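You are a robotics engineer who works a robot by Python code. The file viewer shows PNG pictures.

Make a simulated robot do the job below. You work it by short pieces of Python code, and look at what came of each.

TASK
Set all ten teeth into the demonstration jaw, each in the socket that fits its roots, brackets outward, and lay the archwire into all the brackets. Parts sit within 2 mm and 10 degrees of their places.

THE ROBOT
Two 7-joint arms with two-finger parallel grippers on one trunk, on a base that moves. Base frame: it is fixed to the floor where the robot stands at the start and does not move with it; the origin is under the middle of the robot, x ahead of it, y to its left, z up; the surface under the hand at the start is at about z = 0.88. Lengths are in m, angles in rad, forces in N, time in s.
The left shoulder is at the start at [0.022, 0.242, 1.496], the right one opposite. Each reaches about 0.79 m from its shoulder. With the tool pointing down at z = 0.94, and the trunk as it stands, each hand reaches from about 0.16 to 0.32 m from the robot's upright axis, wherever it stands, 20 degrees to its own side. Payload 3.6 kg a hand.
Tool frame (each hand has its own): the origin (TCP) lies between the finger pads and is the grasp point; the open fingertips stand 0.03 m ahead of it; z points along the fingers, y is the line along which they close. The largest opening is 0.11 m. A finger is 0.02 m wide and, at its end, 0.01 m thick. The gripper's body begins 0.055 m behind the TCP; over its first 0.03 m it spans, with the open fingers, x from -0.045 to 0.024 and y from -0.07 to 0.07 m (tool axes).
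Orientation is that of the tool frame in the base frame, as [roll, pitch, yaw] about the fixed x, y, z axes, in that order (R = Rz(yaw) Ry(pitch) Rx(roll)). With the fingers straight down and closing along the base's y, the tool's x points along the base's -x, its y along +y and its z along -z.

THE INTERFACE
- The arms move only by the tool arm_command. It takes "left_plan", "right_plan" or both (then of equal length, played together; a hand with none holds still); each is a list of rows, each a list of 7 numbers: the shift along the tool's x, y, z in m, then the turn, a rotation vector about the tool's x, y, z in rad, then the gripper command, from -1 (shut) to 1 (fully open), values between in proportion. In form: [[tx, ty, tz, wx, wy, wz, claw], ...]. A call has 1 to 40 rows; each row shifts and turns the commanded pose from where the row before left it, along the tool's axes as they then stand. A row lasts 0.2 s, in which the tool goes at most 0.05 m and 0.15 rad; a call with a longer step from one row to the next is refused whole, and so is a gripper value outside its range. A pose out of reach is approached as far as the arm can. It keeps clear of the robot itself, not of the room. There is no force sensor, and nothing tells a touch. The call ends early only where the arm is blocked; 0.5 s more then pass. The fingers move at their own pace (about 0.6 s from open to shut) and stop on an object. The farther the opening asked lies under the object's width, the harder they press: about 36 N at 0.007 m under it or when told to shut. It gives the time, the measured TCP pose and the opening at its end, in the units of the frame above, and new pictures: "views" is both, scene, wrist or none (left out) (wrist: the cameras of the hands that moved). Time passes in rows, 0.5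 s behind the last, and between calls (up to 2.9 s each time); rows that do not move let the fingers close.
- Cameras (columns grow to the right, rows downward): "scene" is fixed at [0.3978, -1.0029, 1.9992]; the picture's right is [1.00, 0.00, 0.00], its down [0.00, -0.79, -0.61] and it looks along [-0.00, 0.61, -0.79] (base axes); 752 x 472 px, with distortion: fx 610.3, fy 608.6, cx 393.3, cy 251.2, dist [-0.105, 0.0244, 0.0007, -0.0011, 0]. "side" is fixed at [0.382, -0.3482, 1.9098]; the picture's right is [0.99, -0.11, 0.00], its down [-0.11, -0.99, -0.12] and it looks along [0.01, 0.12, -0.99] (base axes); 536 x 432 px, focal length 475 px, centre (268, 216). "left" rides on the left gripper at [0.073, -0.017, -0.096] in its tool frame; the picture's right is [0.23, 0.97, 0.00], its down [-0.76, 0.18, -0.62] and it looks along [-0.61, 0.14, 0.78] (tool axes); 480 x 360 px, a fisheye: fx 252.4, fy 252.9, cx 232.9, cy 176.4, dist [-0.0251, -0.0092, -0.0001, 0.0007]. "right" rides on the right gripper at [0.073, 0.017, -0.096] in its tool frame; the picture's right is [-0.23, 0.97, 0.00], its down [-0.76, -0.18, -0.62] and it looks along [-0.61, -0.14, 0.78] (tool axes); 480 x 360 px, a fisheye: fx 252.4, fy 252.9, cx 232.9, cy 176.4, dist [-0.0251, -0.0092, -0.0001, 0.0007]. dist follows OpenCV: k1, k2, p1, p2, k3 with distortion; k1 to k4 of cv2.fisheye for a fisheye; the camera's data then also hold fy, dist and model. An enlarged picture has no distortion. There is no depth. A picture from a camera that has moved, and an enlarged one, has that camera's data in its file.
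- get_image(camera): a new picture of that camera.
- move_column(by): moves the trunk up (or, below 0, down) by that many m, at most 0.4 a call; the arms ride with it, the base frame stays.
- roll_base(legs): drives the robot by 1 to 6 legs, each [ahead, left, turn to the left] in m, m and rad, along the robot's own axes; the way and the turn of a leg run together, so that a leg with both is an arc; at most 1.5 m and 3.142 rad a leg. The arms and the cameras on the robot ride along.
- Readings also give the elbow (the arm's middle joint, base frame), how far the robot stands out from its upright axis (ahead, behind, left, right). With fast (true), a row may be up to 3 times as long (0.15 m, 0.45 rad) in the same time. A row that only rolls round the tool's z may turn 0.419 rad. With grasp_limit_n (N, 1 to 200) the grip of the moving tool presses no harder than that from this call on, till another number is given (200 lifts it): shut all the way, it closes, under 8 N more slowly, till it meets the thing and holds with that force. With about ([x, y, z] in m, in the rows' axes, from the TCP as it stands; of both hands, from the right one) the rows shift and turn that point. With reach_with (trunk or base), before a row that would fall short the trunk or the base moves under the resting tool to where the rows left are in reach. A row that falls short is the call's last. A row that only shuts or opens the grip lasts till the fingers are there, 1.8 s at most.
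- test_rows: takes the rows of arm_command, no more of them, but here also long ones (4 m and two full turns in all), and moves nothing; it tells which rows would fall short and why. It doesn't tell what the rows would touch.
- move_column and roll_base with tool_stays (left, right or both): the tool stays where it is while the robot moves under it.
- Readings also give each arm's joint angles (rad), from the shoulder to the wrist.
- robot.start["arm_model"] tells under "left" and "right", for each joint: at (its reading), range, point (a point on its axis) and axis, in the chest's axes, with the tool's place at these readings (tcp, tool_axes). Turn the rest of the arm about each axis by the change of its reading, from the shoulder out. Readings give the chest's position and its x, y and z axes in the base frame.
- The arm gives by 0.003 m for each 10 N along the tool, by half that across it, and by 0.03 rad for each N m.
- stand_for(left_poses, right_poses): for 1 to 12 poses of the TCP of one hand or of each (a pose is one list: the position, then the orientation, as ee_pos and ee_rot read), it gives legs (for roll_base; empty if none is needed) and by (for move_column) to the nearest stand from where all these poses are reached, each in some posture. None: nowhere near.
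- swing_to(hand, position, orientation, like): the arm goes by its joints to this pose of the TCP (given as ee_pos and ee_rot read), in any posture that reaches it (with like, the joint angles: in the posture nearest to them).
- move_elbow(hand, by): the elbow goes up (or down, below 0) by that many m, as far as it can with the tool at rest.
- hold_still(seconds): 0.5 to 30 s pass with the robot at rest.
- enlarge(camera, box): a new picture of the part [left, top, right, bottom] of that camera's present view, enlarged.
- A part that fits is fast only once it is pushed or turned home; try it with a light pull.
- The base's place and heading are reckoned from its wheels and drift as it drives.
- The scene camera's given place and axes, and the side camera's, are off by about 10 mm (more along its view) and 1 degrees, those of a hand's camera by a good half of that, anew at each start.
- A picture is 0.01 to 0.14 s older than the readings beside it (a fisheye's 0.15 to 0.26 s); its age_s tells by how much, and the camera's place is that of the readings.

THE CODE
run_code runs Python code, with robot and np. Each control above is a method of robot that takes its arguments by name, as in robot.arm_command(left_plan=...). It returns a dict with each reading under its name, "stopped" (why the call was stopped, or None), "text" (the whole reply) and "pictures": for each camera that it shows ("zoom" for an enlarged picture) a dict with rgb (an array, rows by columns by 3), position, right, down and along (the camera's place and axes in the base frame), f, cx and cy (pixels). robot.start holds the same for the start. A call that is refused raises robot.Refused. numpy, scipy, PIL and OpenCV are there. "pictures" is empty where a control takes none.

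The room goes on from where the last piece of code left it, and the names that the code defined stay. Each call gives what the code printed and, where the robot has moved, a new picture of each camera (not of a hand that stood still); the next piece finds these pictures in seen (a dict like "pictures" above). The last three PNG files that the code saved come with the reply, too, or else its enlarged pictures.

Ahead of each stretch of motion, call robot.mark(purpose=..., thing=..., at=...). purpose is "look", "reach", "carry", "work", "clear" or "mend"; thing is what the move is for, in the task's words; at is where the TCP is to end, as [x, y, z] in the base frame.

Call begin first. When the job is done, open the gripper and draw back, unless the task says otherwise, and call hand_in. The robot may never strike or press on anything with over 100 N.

Request:
begin()

```text
The code runs in /workdir/runs/start0.
time_s: 0.0
left_ee_pos: [0.3415, -0.069, 1.1963]
left_ee_rot: [3.141, -0.001, -3.141]
left_width: 0.11
left_joint angles: [1.569, -0.035, -1.918, 1.607, -2.011, 1.452, -1.911]
left_elbow: [0.3355, 0.2051, 1.4832]
right_ee_pos: [0.2958, -0.3717, 1.2152]
right_ee_rot: [-3.141, 0.001, -3.141]
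right_width: 0.1098
right_joint angles: [-0.634, 2.208, -0.016, 2.234, 1.784, -0.799, 1.082]
right_elbow: [0.1558, -0.4926, 1.6277]
trunk travel left (down, up): [-0.609, 0.154]
robot x, y, heading: [0.0009, 0.0003, 0.003]
stands out: [0.405, 0.306, 0.3, 0.572]
chest position: [0.0035, -0.0004, 1.496]
chest axes: [[1.0, 0.0, -0.0064], [0.0, 1.0, 0.0002], [0.0064, -0.0002, 1.0]]
at 0 s; pictures: scene, right, left, side
```

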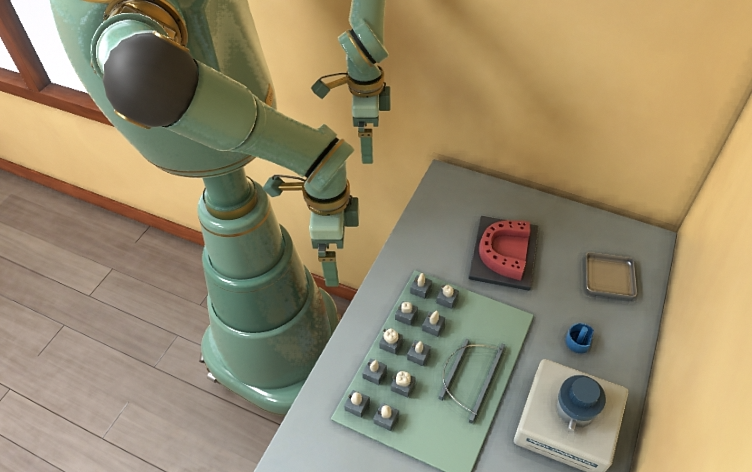

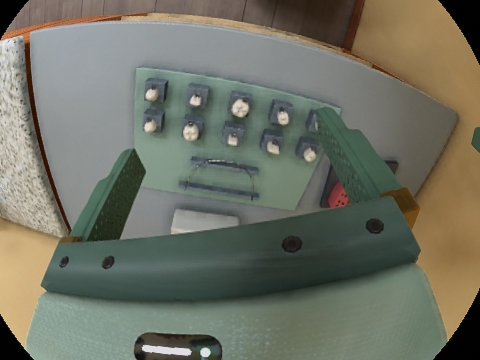

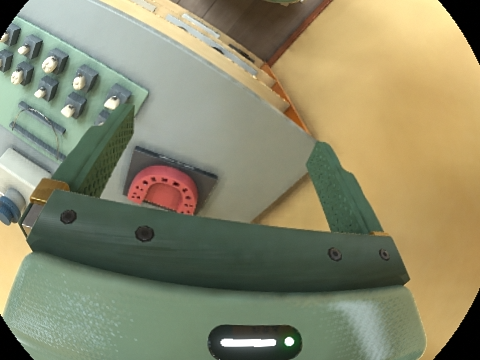

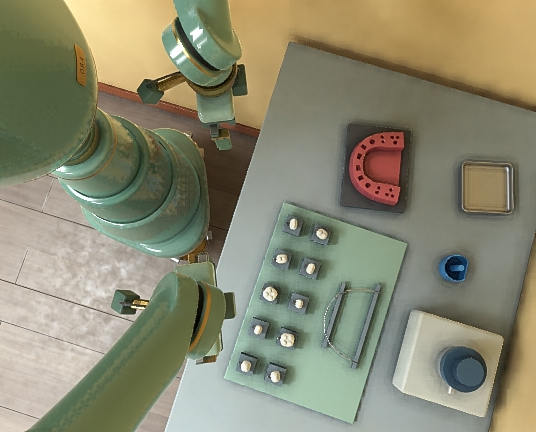

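```python
from PIL import Image
import cv2, json
print(robot.start.keys())
print({k:v for k,v in robot.start.items() if k not in ('pictures','text')})
for c,p in robot.start['pictures'].items():
    print(c,{k:(v if k!='rgb' else v.shape) for k,v in p.items()})
def save(p,name,sc=1):
    im=Image.fromarray(p['rgb'] if isinstance(p,dict) else p)
    if sc!=1: im=im.resize((int(im.width*sc),int(im.height*sc)),Image.LANCZOS)
    im.save(name)
r=robot.enlarge(camera='side',box=[335,115,425,215]); z1=r['pictures']['zoom']; print({k:(v if k!='rgb' else v.shape) for k,v in z1.items()})
r=robot.enlarge(camera='scene',box=[460,205,550,295]); z2=r['pictures']['zoom']
r=robot.enlarge(camera='side',box=[220,200,400,400]); z3=r['pictures']['zoom']
save(z1,'a.png');save(z2,'b.png');save(z3,'c.png')
```

```text
dict_keys(['stopped', 'text', 'time_s', 'left_ee_pos', 'left_ee_rot', 'left_width', 'left_joint angles', 'left_elbow', 'right_ee_pos', 'right_ee_rot', 'right_width', 'right_joint angles', 'right_elbow', 'trunk travel left (down, up)', 'robot x, y, heading', 'stands out', 'chest position', 'chest axes', 'pictures', 'arm_model'])
{'stopped': None, 'time_s': 0.0, 'left_ee_pos': [0.3415, -0.069, 1.1963], 'left_ee_rot': [3.141, -0.001, -3.141], 'left_width': 0.11, 'left_joint angles': [1.569, -0.035, -1.918, 1.607, -2.011, 1.452, -1.911], 'left_elbow': [0.3355, 0.2051, 1.4832], 'right_ee_pos': [0.2958, -0.3717, 1.2152], 'right_ee_rot': [-3.141, 0.001, -3.141], 'right_width': 0.1098, 'right_joint angles': [-0.634, 2.208, -0.016, 2.234, 1.784, -0.799, 1.082], 'right_elbow': [0.1558, -0.4926, 1.6277], 'trunk travel left (down, up)': [-0.609, 0.154], 'robot x, y, heading': [0.0009, 0.0003, 0.003], 'stands out': [0.405, 0.306, 0.3, 0.572], 'chest position': [0.0035, -0.0004, 1.496], 'chest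 axes': [[1.0, 0.0, -0.0064], [0.0, 1.0, 0.0002], [0.0064, -0.0002, 1.0]], 'arm_model': {'left': {'at': [1.5694, -0.03438, -1.91724, 1.60815, -2.01079, 1.45246, -1.91114], 'range': [[-1.15192, 2.96706], [-0.40143, 2.56563], [-2.56563, 2.56563], [0.03491, 2.51327], [-2.86234, 2.86234], [-2.86234, 2.86234], [-3.00197, 3.00197]], 'point': [[0.0195, 0.174, 0.0002], [0.0195, 0.242, 0.0002], [0.113, 0.2388, 0.0001], [0.3303, 0.2039, -0.01], [0.353, 0.1154, -0.0416], [0.3392, -0.0683, -0.108], [0.3396, -0.0684, -0.163]], 'axis': [[0.0, -1.0, 0.0002], [0.001, 0.0002, 1.0], [-0.9994, 0.0344, 0.001], [0.0108, 0.3392, -0.9407], [0.0701, 0.9382, 0.3391], [0.8126, 0.2897, 0.5058], [-0.007, 0.0002, 1.0]], 'slides': [False, False, False, False, False, False, False], 'tcp': [0.3406, -0.0684, -0.298], 'tool_axes': [[-1.0, -0.0007, -0.007], [-0.0007, 1.0, -0.0002], [0.007, -0.0002, -1.0]]}, 'right': {'at': [-0.63321, 2.20819, -0.01623, 2.23437, 1.78373, -0.80006, 1.08193], 'range': [[-1.15192, 2.96706], [-0.40143, 2.56563], [-2.56563, 2.56563], [0.03491, 2.51327], [-2.86234, 2.86234], [-2.86234, 2.86234], [-3.00197, 3.00197]], 'point': [[0.0195, -0.1734, 0.0003], [0.0195, -0.2414, 0.0003], [0.0524, -0.3166, 0.0452], [0.1526, -0.4924, 0.1325], [0.213, -0.4661, 0.0618], [0.2937, -0.3707, -0.089], [0.2941, -0.3707, -0.144]], 'axis': [[0.0, -1.0, 0.0002], [-0.8063, 0.0001, 0.5914], [0.352, -0.8035, 0.4801], [0.4883, 0.5952, 0.6382], [0.4123, 0.4871, -0.7699], [0.7679, -0.4061, -0.4954], [0.0063, 0.0003, -1.0]], 'slides': [False, False, False, False, False, False, False], 'tcp': [0.2949, -0.3707, -0.279], 'tool_axes': [[-1.0, -0.0005, -0.0063], [-0.0005, 1.0, 0.0003], [0.0063, 0.0003, -1.0]]}}}
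scene {'position': array([ 0.3978, -1.0029,  1.9992]), 'right': array([1.e+00, 3.e-04, 0.e+00]), 'down': array([ 3.000e-04, -7.922e-01, -6.103e-01]), 'along': array([-2.000e-04,  6.103e-01, -7.922e-01]), 'f': 610.3, 'cx': 393.3, 'cy': 251.2, 'fy': 608.6, 'dist': array([-0.105 ,  0.0244,  0.0007, -0.0011,  0.    ]), 'model': 'radial', 'age_s': 0.073, 'rgb': (472, 752, 3)}
right {'position': array([ 0.2239, -0.3557,  1.3108]), 'right': array([2.271e-01, 9.739e-01, 7.000e-04]), 'down': array([ 0.7613, -0.178 ,  0.6235]), 'along': array([ 0.6073, -0.1411, -0.7819]), 'f': 252.4, 'cx': 232.9, 'cy': 176.4, 'fy': 252.9, 'dist': array([-0.0251, -0.0092, -0.0001,  0.0007]), 'model': 'fisheye', 'age_s': 0.183, 'rgb': (360, 480, 3)}
left {'position': array([ 0.2672, -0.0857,  1.29  ]), 'right': array([-2.289e-01,  9.735e-01, -8.000e-04]), 'down': array([0.7608, 0.1794, 0.6236]), 'along': array([ 0.6072,  0.1421, -0.7818]), 'f': 252.4, 'cx': 232.9, 'cy': 176.4, 'fy': 252.9, 'dist': array([-0.0251, -0.0092, -0.0001,  0.0007]), 'model': 'fisheye', 'age_s': 0.232, 'rgb': (360, 480, 3)}
side {'position': array([ 0.382 , -0.3482,  1.9098]), 'right': array([ 0.9936, -0.1133,  0.    ]), 'down': array([-0.1125, -0.986 , -0.1228]), 'along': array([ 0.0139,  0.1221, -0.9924]), 'f': 474.8, 'cx': 268.0, 'cy': 216.0, 'age_s': 0.068, 'rgb': (432, 536, 3)}
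{'position': array([ 0.382 , -0.3482,  1.9098]), 'right': array([ 0.9936, -0.1133,  0.    ]), 'down': array([-0.1125, -0.986 , -0.1228]), 'along': array([ 0.0139,  0.1221, -0.9924]), 'f': 2051.1, 'cx': -215.8, 'cy': 436.3, 'age_s': 0.068, 'rgb': (432, 536, 3)}
at 0 s; pictures: a.png, b.png, c.png
```

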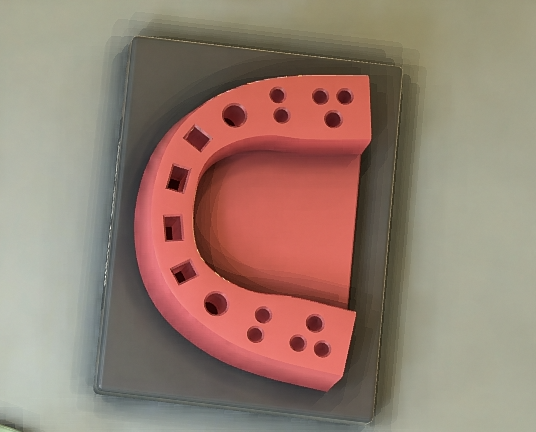

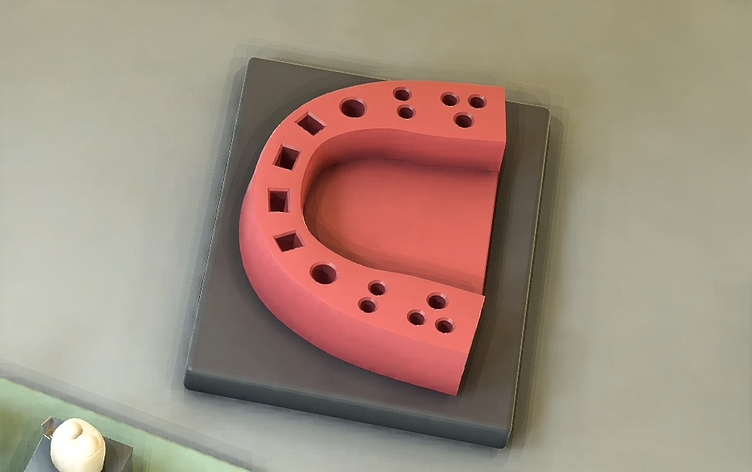

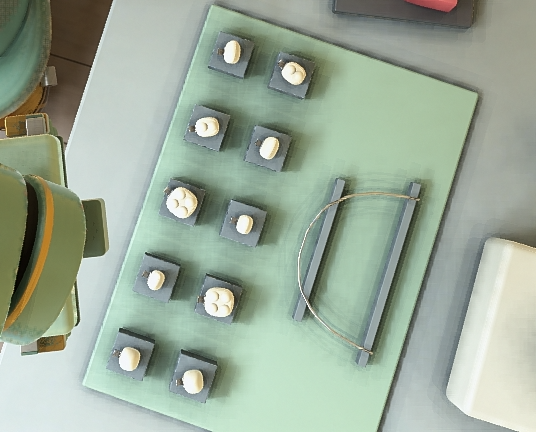

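```python
def zoom(cam,box):
    return robot.enlarge(camera=cam,box=[int(b) for b in box])['pictures']['zoom']
zs=[zoom('scene',[375,265,475,335]),zoom('scene',[355,315,455,385]),zoom('scene',[330,365,430,435])]
for i,z in enumerate(zs): save(z,f's{i}.png',1.5)
```

```text
at 0 s; pictures: s0.png, s1.png, s2.png
```

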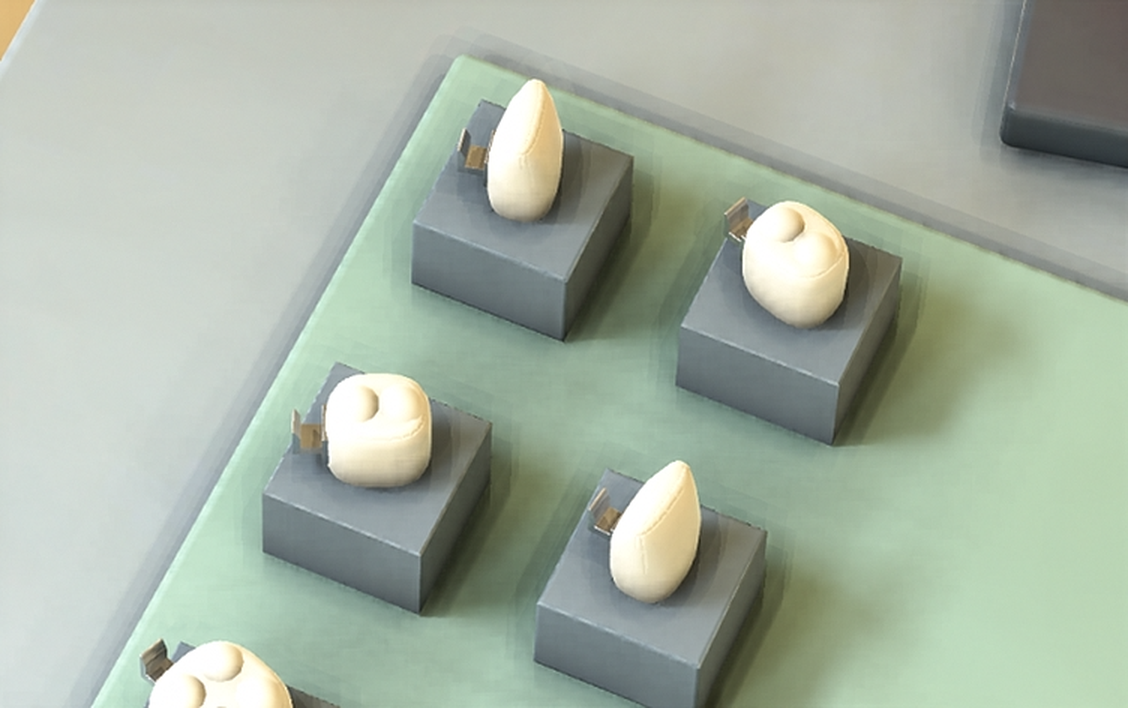

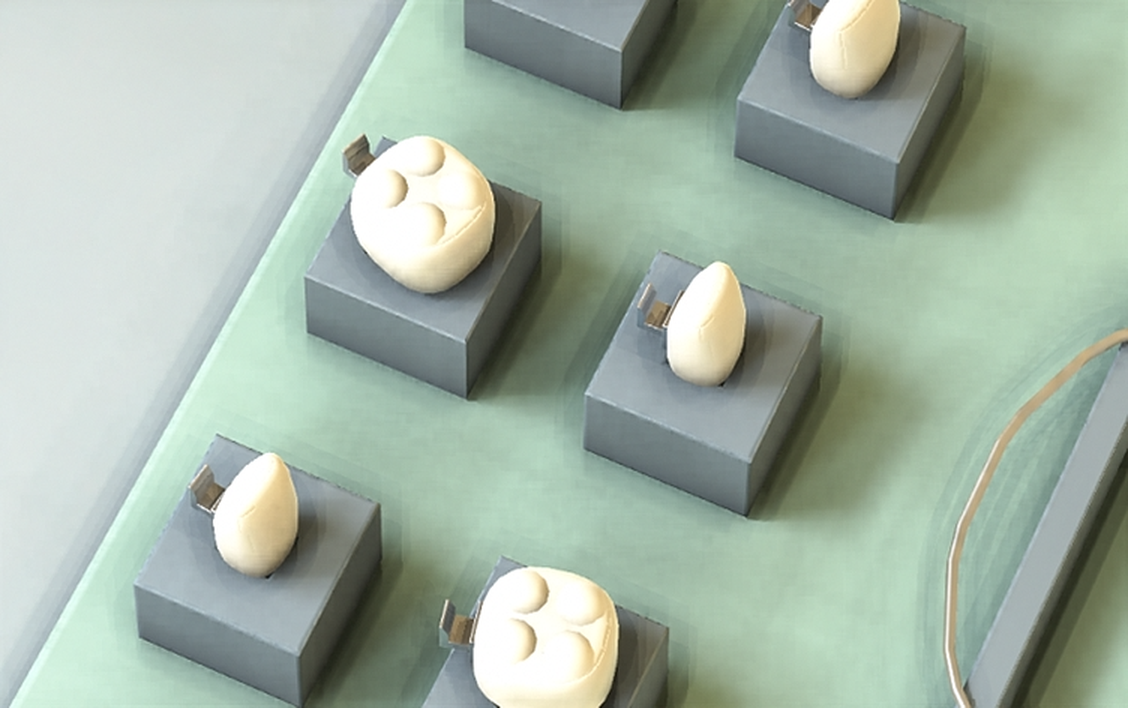

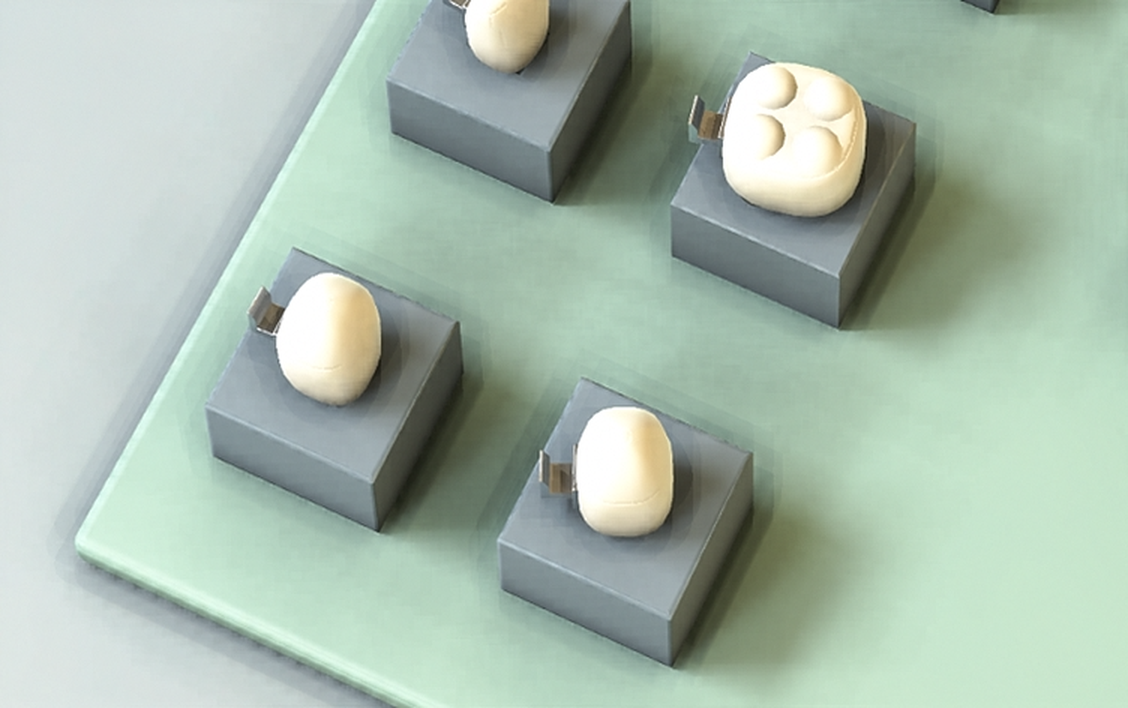

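```python
zt=[zoom('side',[262,210,352,282]),zoom('side',[245,268,335,340]),zoom('side',[225,320,315,392])]
for i,z in enumerate(zt): save(z,f't{i}.png',2)
```

```text
at 0 s; pictures: t0.png, t1.png, t2.png
```

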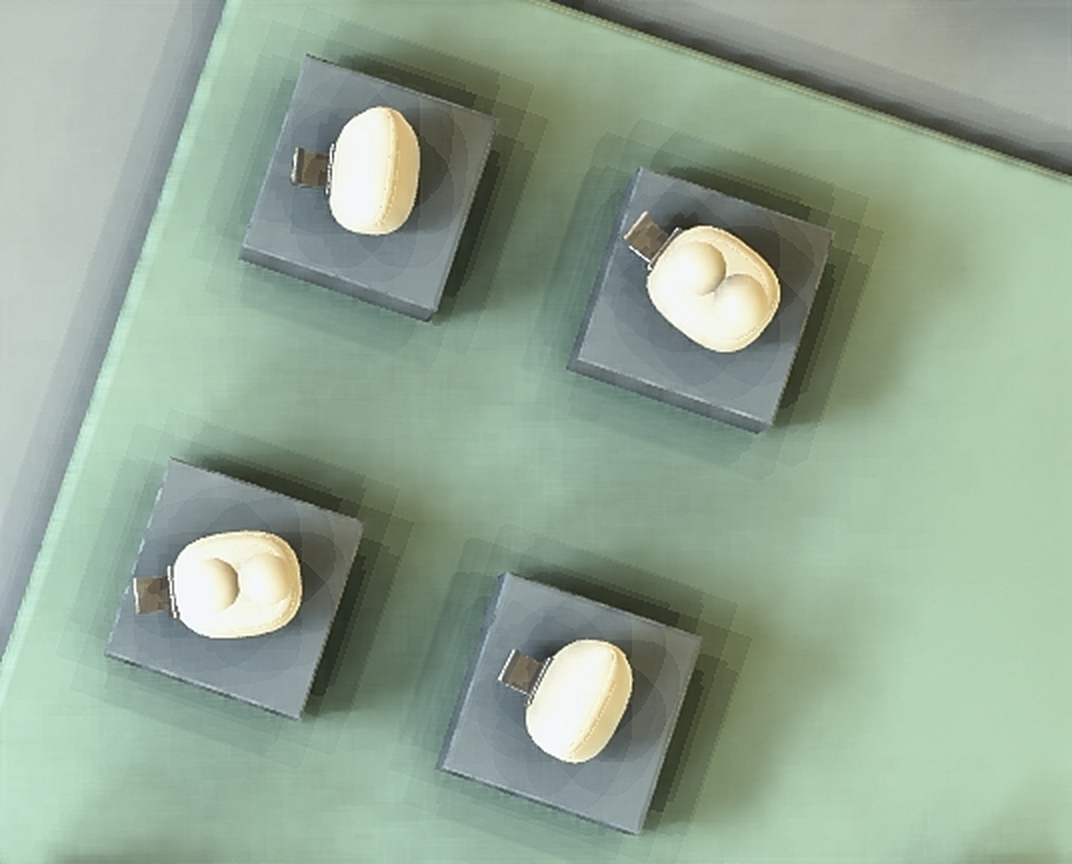

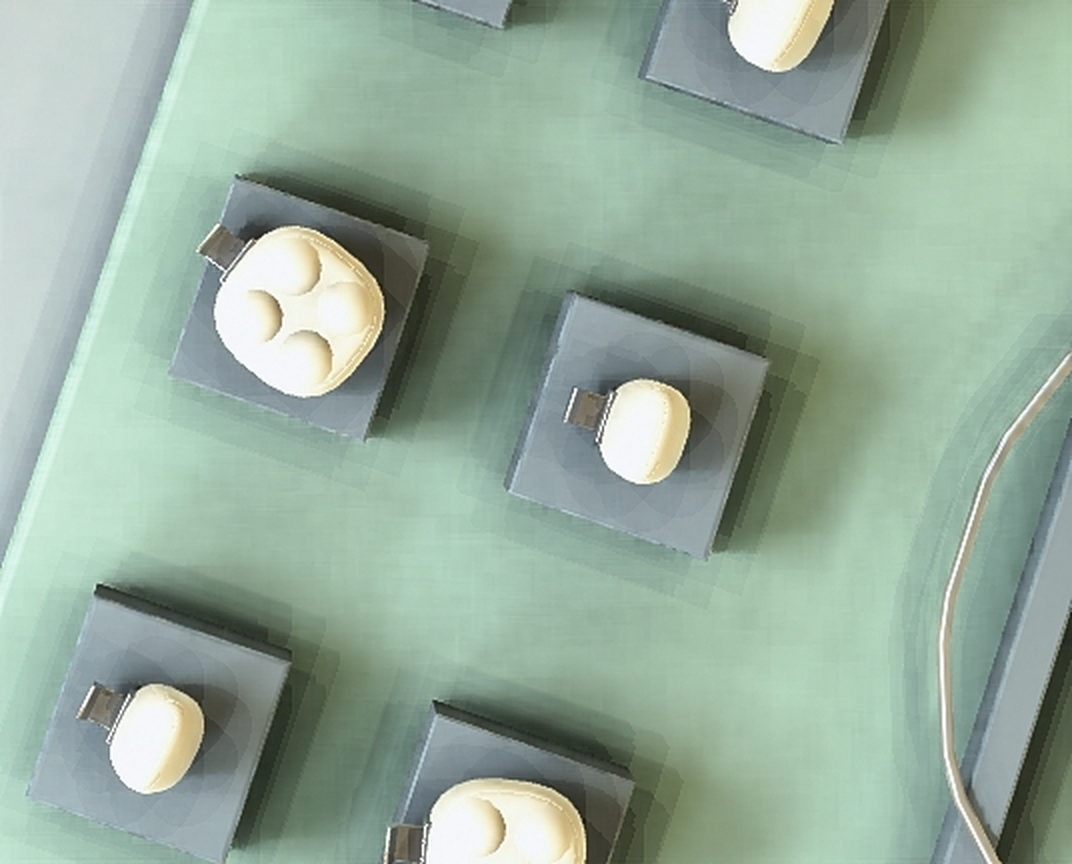

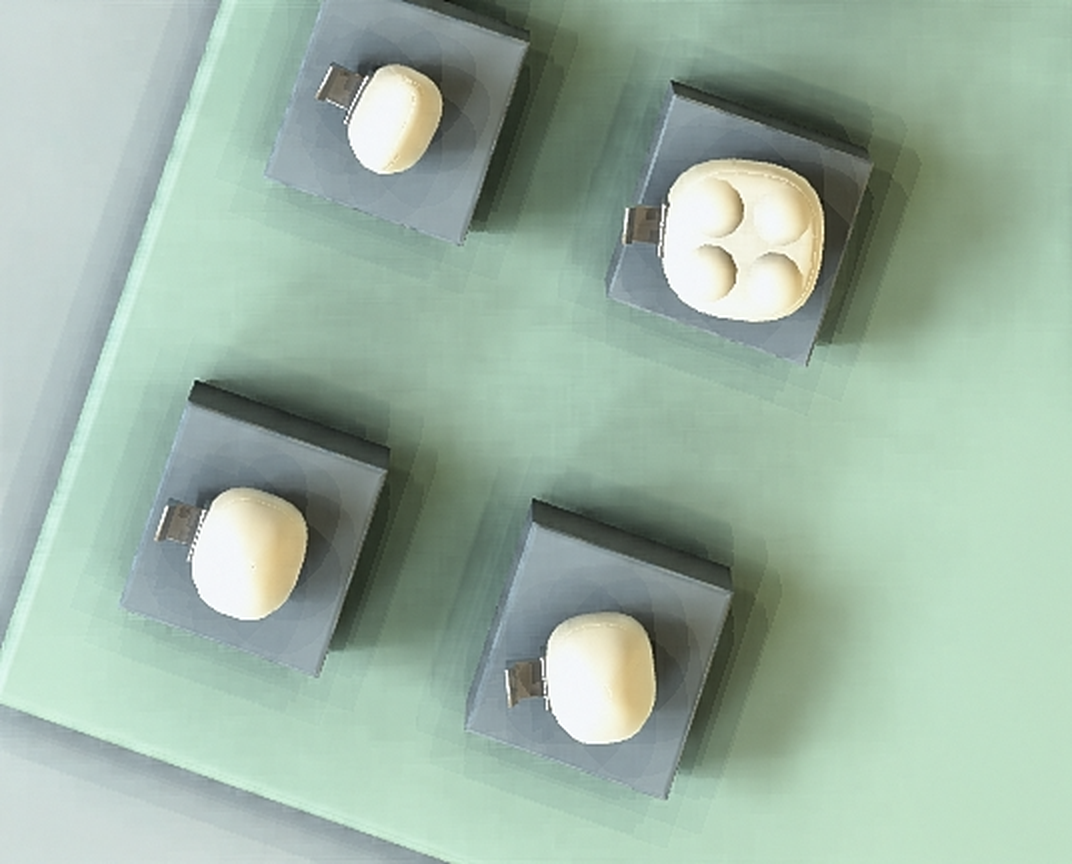

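```python
import time
zw=[zoom('side',[305,275,415,375]),zoom('scene',[425,335,525,430]),zoom('right',[135,70,255,160])]
for i,z in enumerate(zw):
    save(z,f't{i}.png',2 if i!=1 else 1.5); print({k:(v if k!='rgb' else v.shape) for k,v in z.items()})
```

```text
{'position': array([ 0.382 , -0.3482,  1.9098]), 'right': array([ 0.9936, -0.1133,  0.    ]), 'down': array([-0.1125, -0.986 , -0.1228]), 'along': array([ 0.0139,  0.1221, -0.9924]), 'f': 2051.1, 'cx': -129.4, 'cy': -254.9, 'age_s': 0.068, 'rgb': (432, 536, 3)}
{'position': array([ 0.3978, -1.0029,  1.9992]), 'right': array([1.e+00, 3.e-04, 0.e+00]), 'down': array([ 3.000e-04, -7.922e-01, -6.103e-01]), 'along': array([-2.000e-04,  6.103e-01, -7.922e-01]), 'f': 2948.5, 'cx': -23.8, 'cy': -406.8, 'age_s': 0.073, 'rgb': (472, 752, 3)}
{'position': array([ 0.2239, -0.3557,  1.3108]), 'right': array([2.271e-01, 9.739e-01, 7.000e-04]), 'down': array([ 0.7613, -0.178 ,  0.6235]), 'along': array([ 0.6073, -0.1411, -0.7819]), 'f': 896.2, 'cx': 395.6, 'cy': 483.8, 'age_s': 0.183, 'rgb': (480, 480, 3)}
at 0 s; pictures: t0.png, t1.png, t2.png
```

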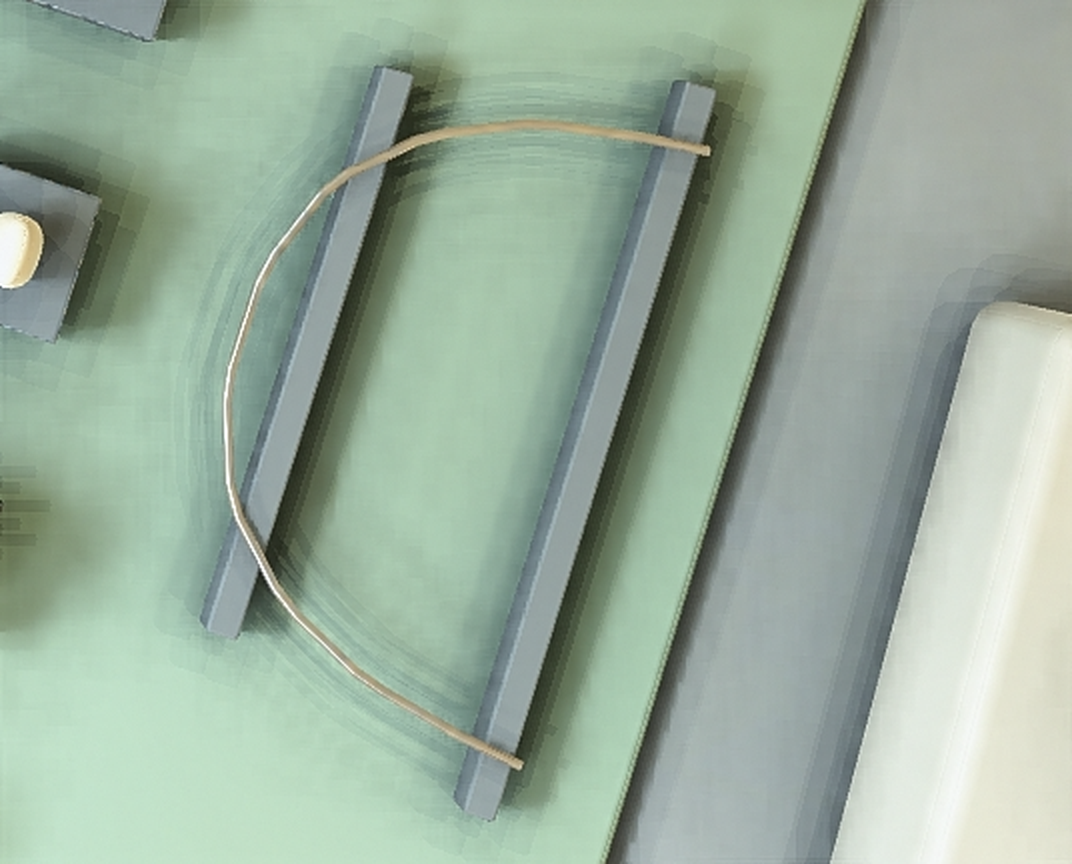

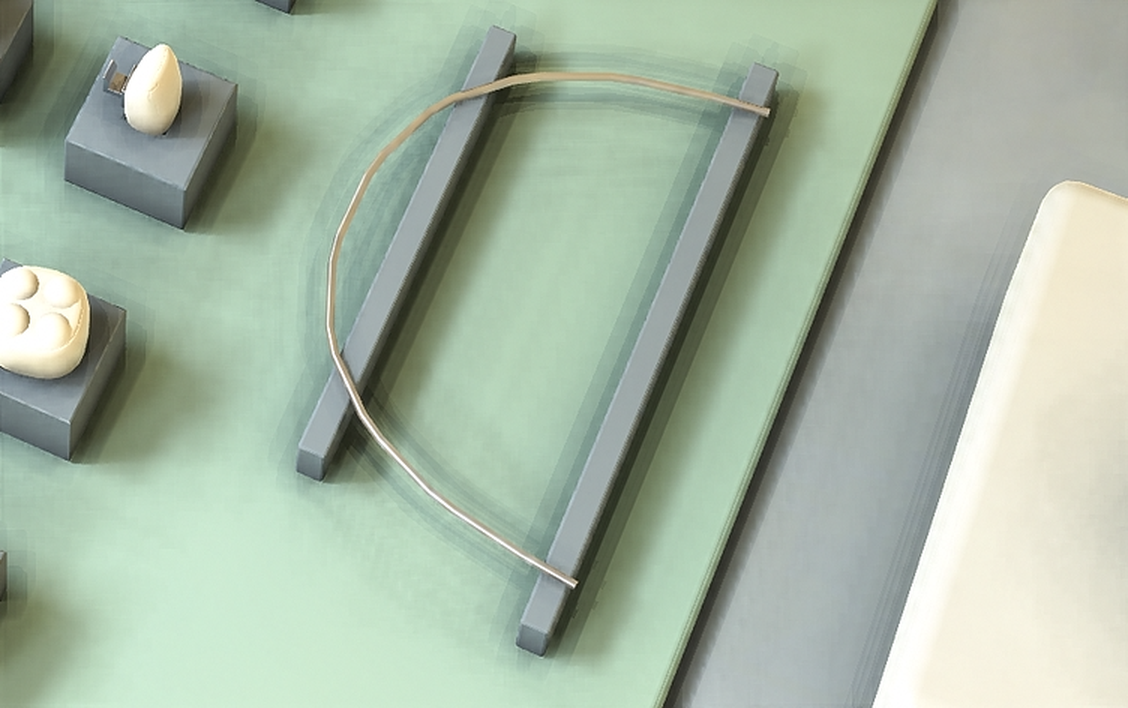

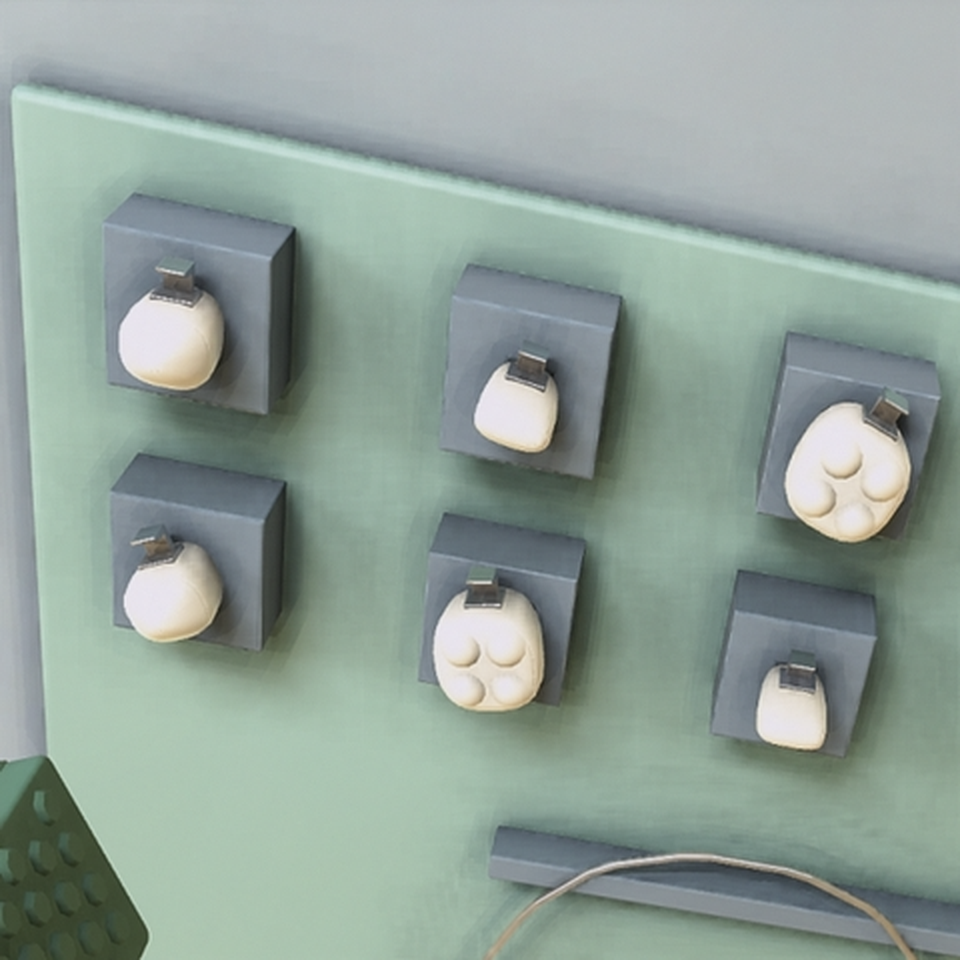

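```python
import os,pickle
from scipy.spatial.transform import Rotation as Rot
from scipy.optimize import least_squares
from PIL import ImageDraw
np.set_printoptions(precision=4,suppress=True,linewidth=160)
state=dict(robot.start)
def Rof(rpy): return Rot.from_euler('xyz',rpy).as_matrix()
def zoom(cam,box):
    r=robot.enlarge(camera=cam,box=[int(round(b)) for b in box]); p=r['pictures']['zoom']; p['cam']=cam
    if cam in('left','right'):
        p['tp']=np.array(state[cam+'_ee_pos']); p['tR']=Rof(state[cam+'_ee_rot'])
    return p
r=robot.enlarge(camera='side',box=[335,125,425,197]); print(r.keys()); print(r['text'])
J={}
J['side_a']=zoom('side',[333,115,422,187]); J['side_b']=zoom('side',[333,147,422,219])
J['scene']=zoom('scene',[445,213,570,292])
J['left']=zoom('left',[122,135,222,235])
for k in J: print(k,J[k]['f'],J[k]['cx'],J[k]['cy'],J[k]['rgb'].shape,J[k]['along'])
save(J['side_a'],'a.png',2);save(J['side_b'],'b.png',2);save(J['left'],'c.png',2)
```

```text
dict_keys(['stopped', 'text', '5.96 times; it has an f, cx and cy of its own', 'pictures'])
5.96 times; it has an f, cx and cy of its own
side_a 2848.7 -389.0 606.0 (432, 536, 3) [ 0.0139  0.1221 -0.9924]
side_b 2848.7 -389.0 414.0 (432, 536, 3) [ 0.0139  0.1221 -0.9924]
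scene 3593.7 -302.1 228.2 (472, 752, 3) [-0.0002  0.6103 -0.7922]
left 1089.4 526.7 198.2 (480, 480, 3) [ 0.6072  0.1421 -0.7818]
at 0 s; pictures: a.png, b.png, c.png
```

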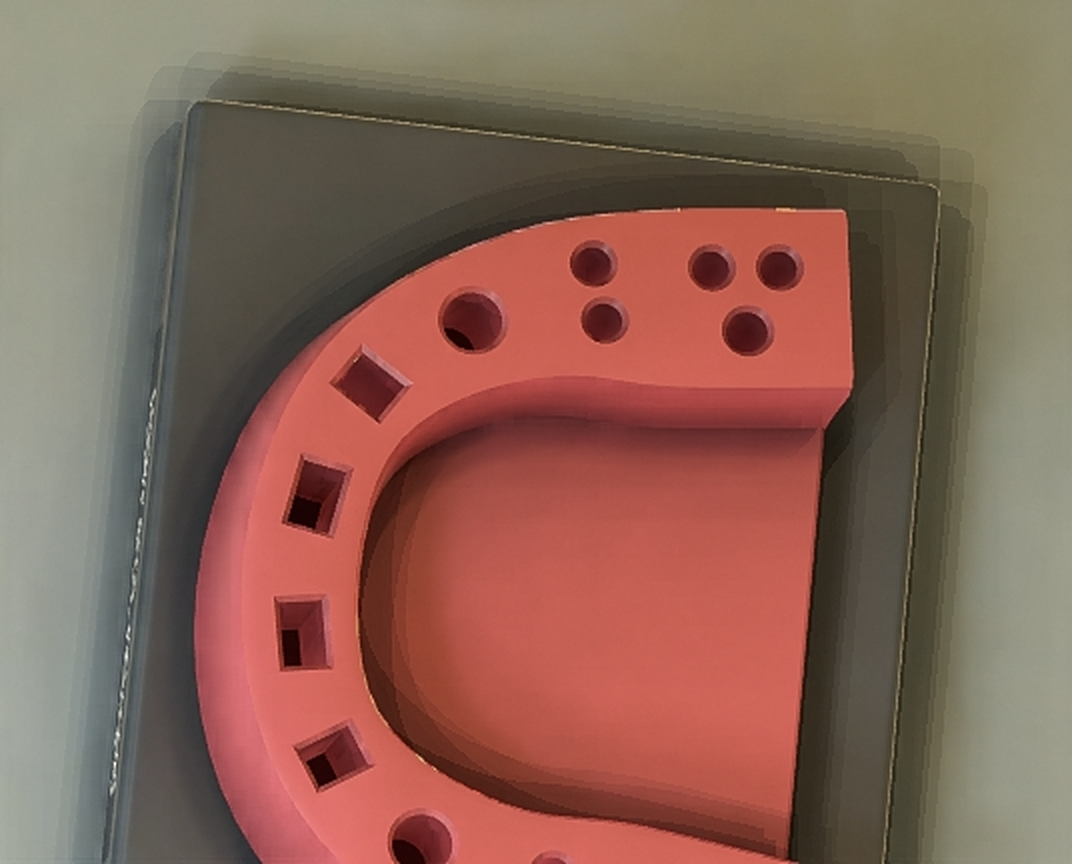

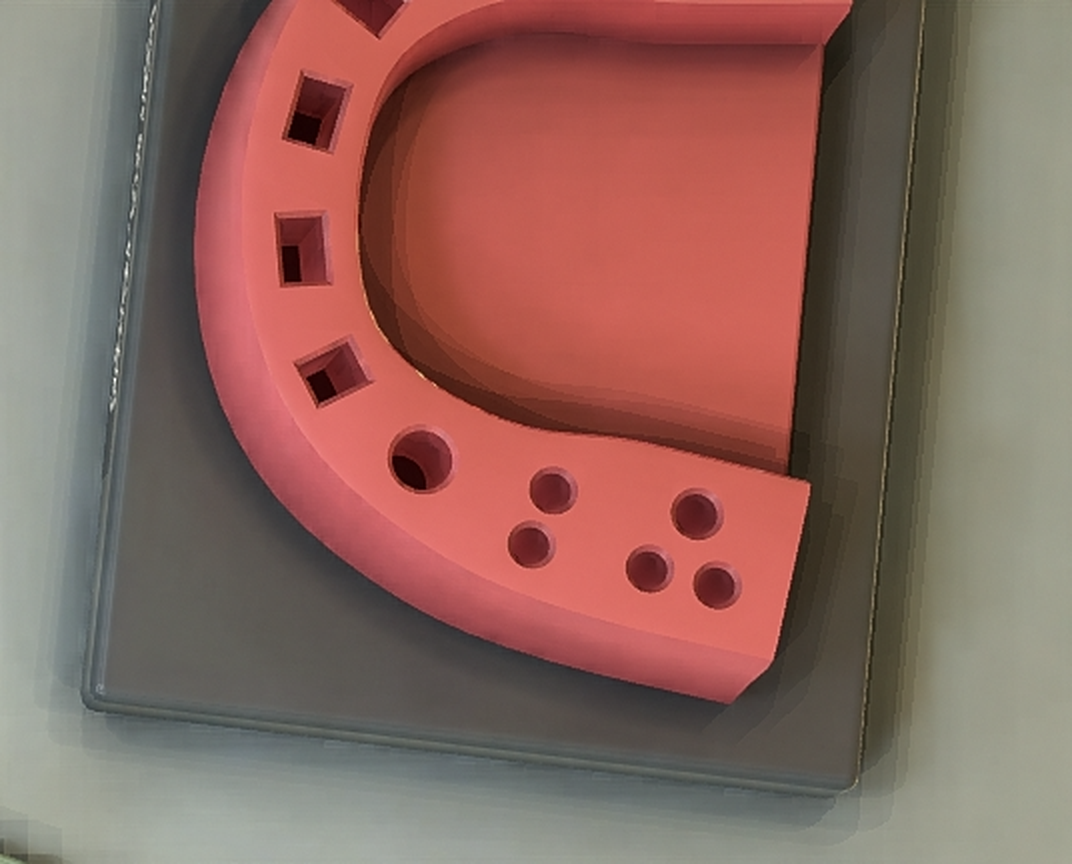

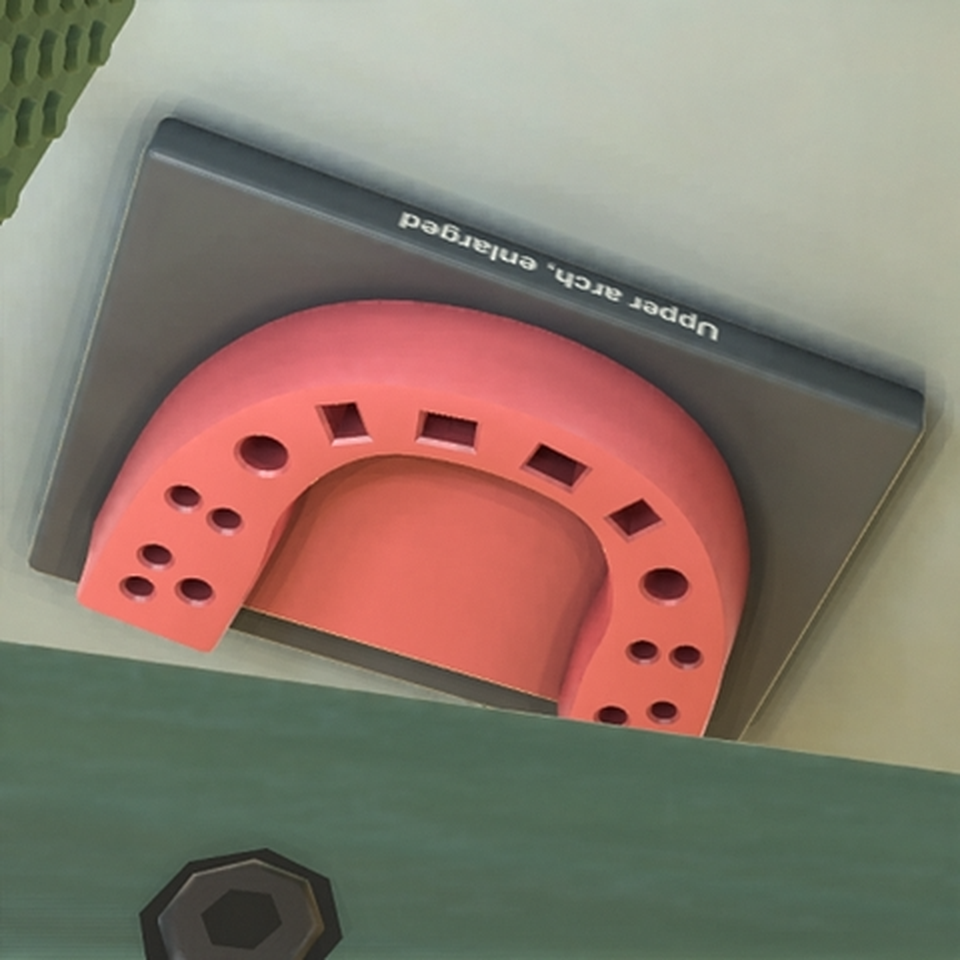

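```python
G={}
G['scene_r']=zoom('scene',[265,205,390,295]); G['scene_l']=zoom('scene',[305,85,430,175])
G['side_l']=zoom('side',[175,85,264,157])
save(G['scene_r'],'a.png',1.5);save(G['scene_l'],'b.png',1.5);save(G['side_l'],'c.png',2)
```

```text
at 0 s; pictures: a.png, b.png, c.png
```

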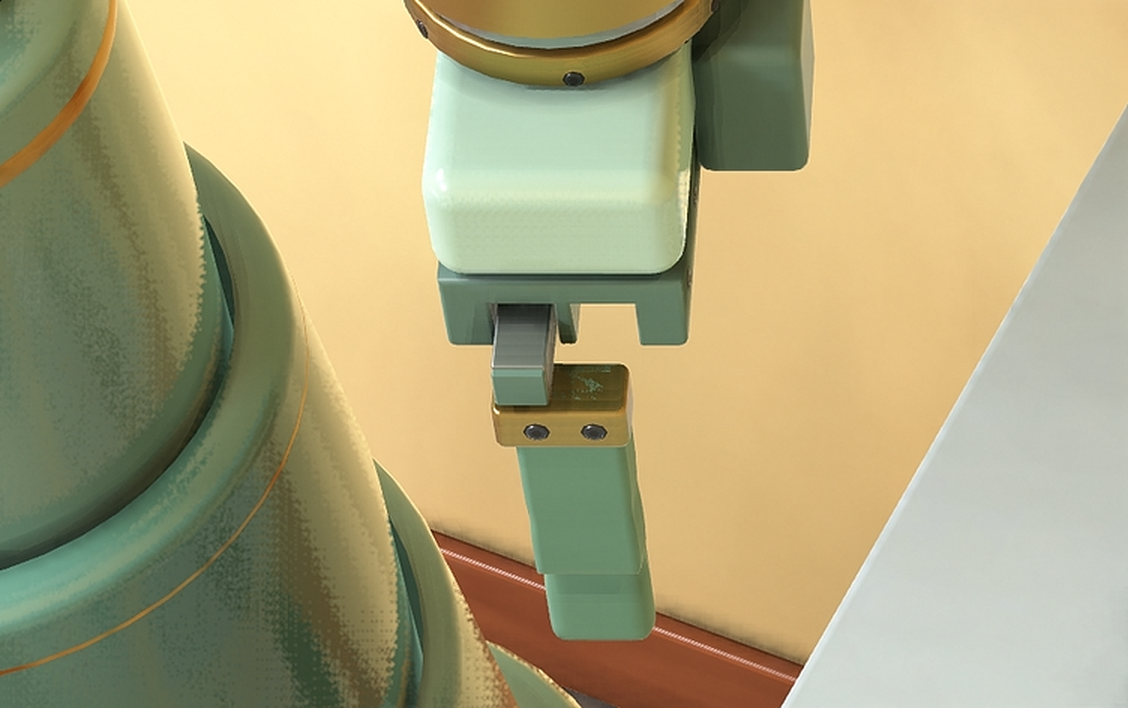

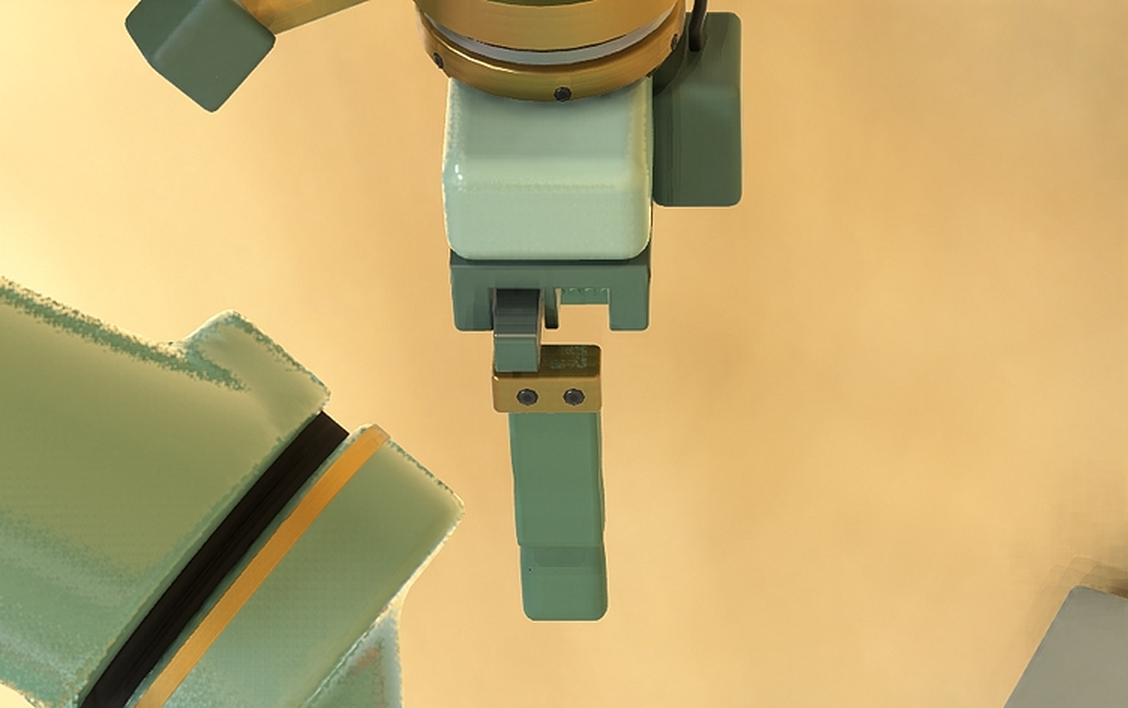

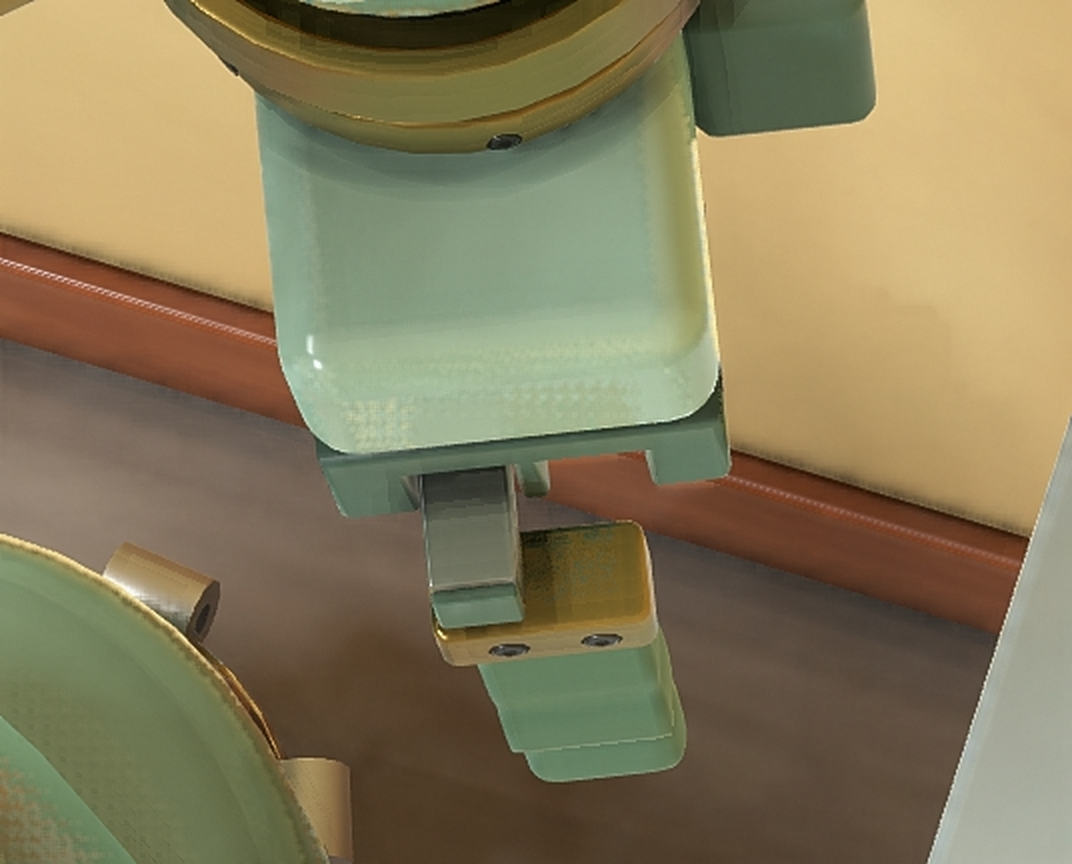

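```python
G['r_f1']=zoom('right',[55,135,165,245]); G['r_f2']=zoom('right',[300,95,420,215])
save(G['r_f1'],'a.png',2);save(G['r_f2'],'b.png',2);save(robot.start['pictures']['right'],'c.png',2)
for k in ('r_f1','r_f2'): print(G[k]['f'],G[k]['cx'],G[k]['cy'],G[k]['along'])
```

```text
765.7 691.6 185.1 [ 0.6073 -0.1411 -0.7819]
665.9 -182.2 318.3 [ 0.6073 -0.1411 -0.7819]
at 0 s; pictures: a.png, b.png, c.png
```

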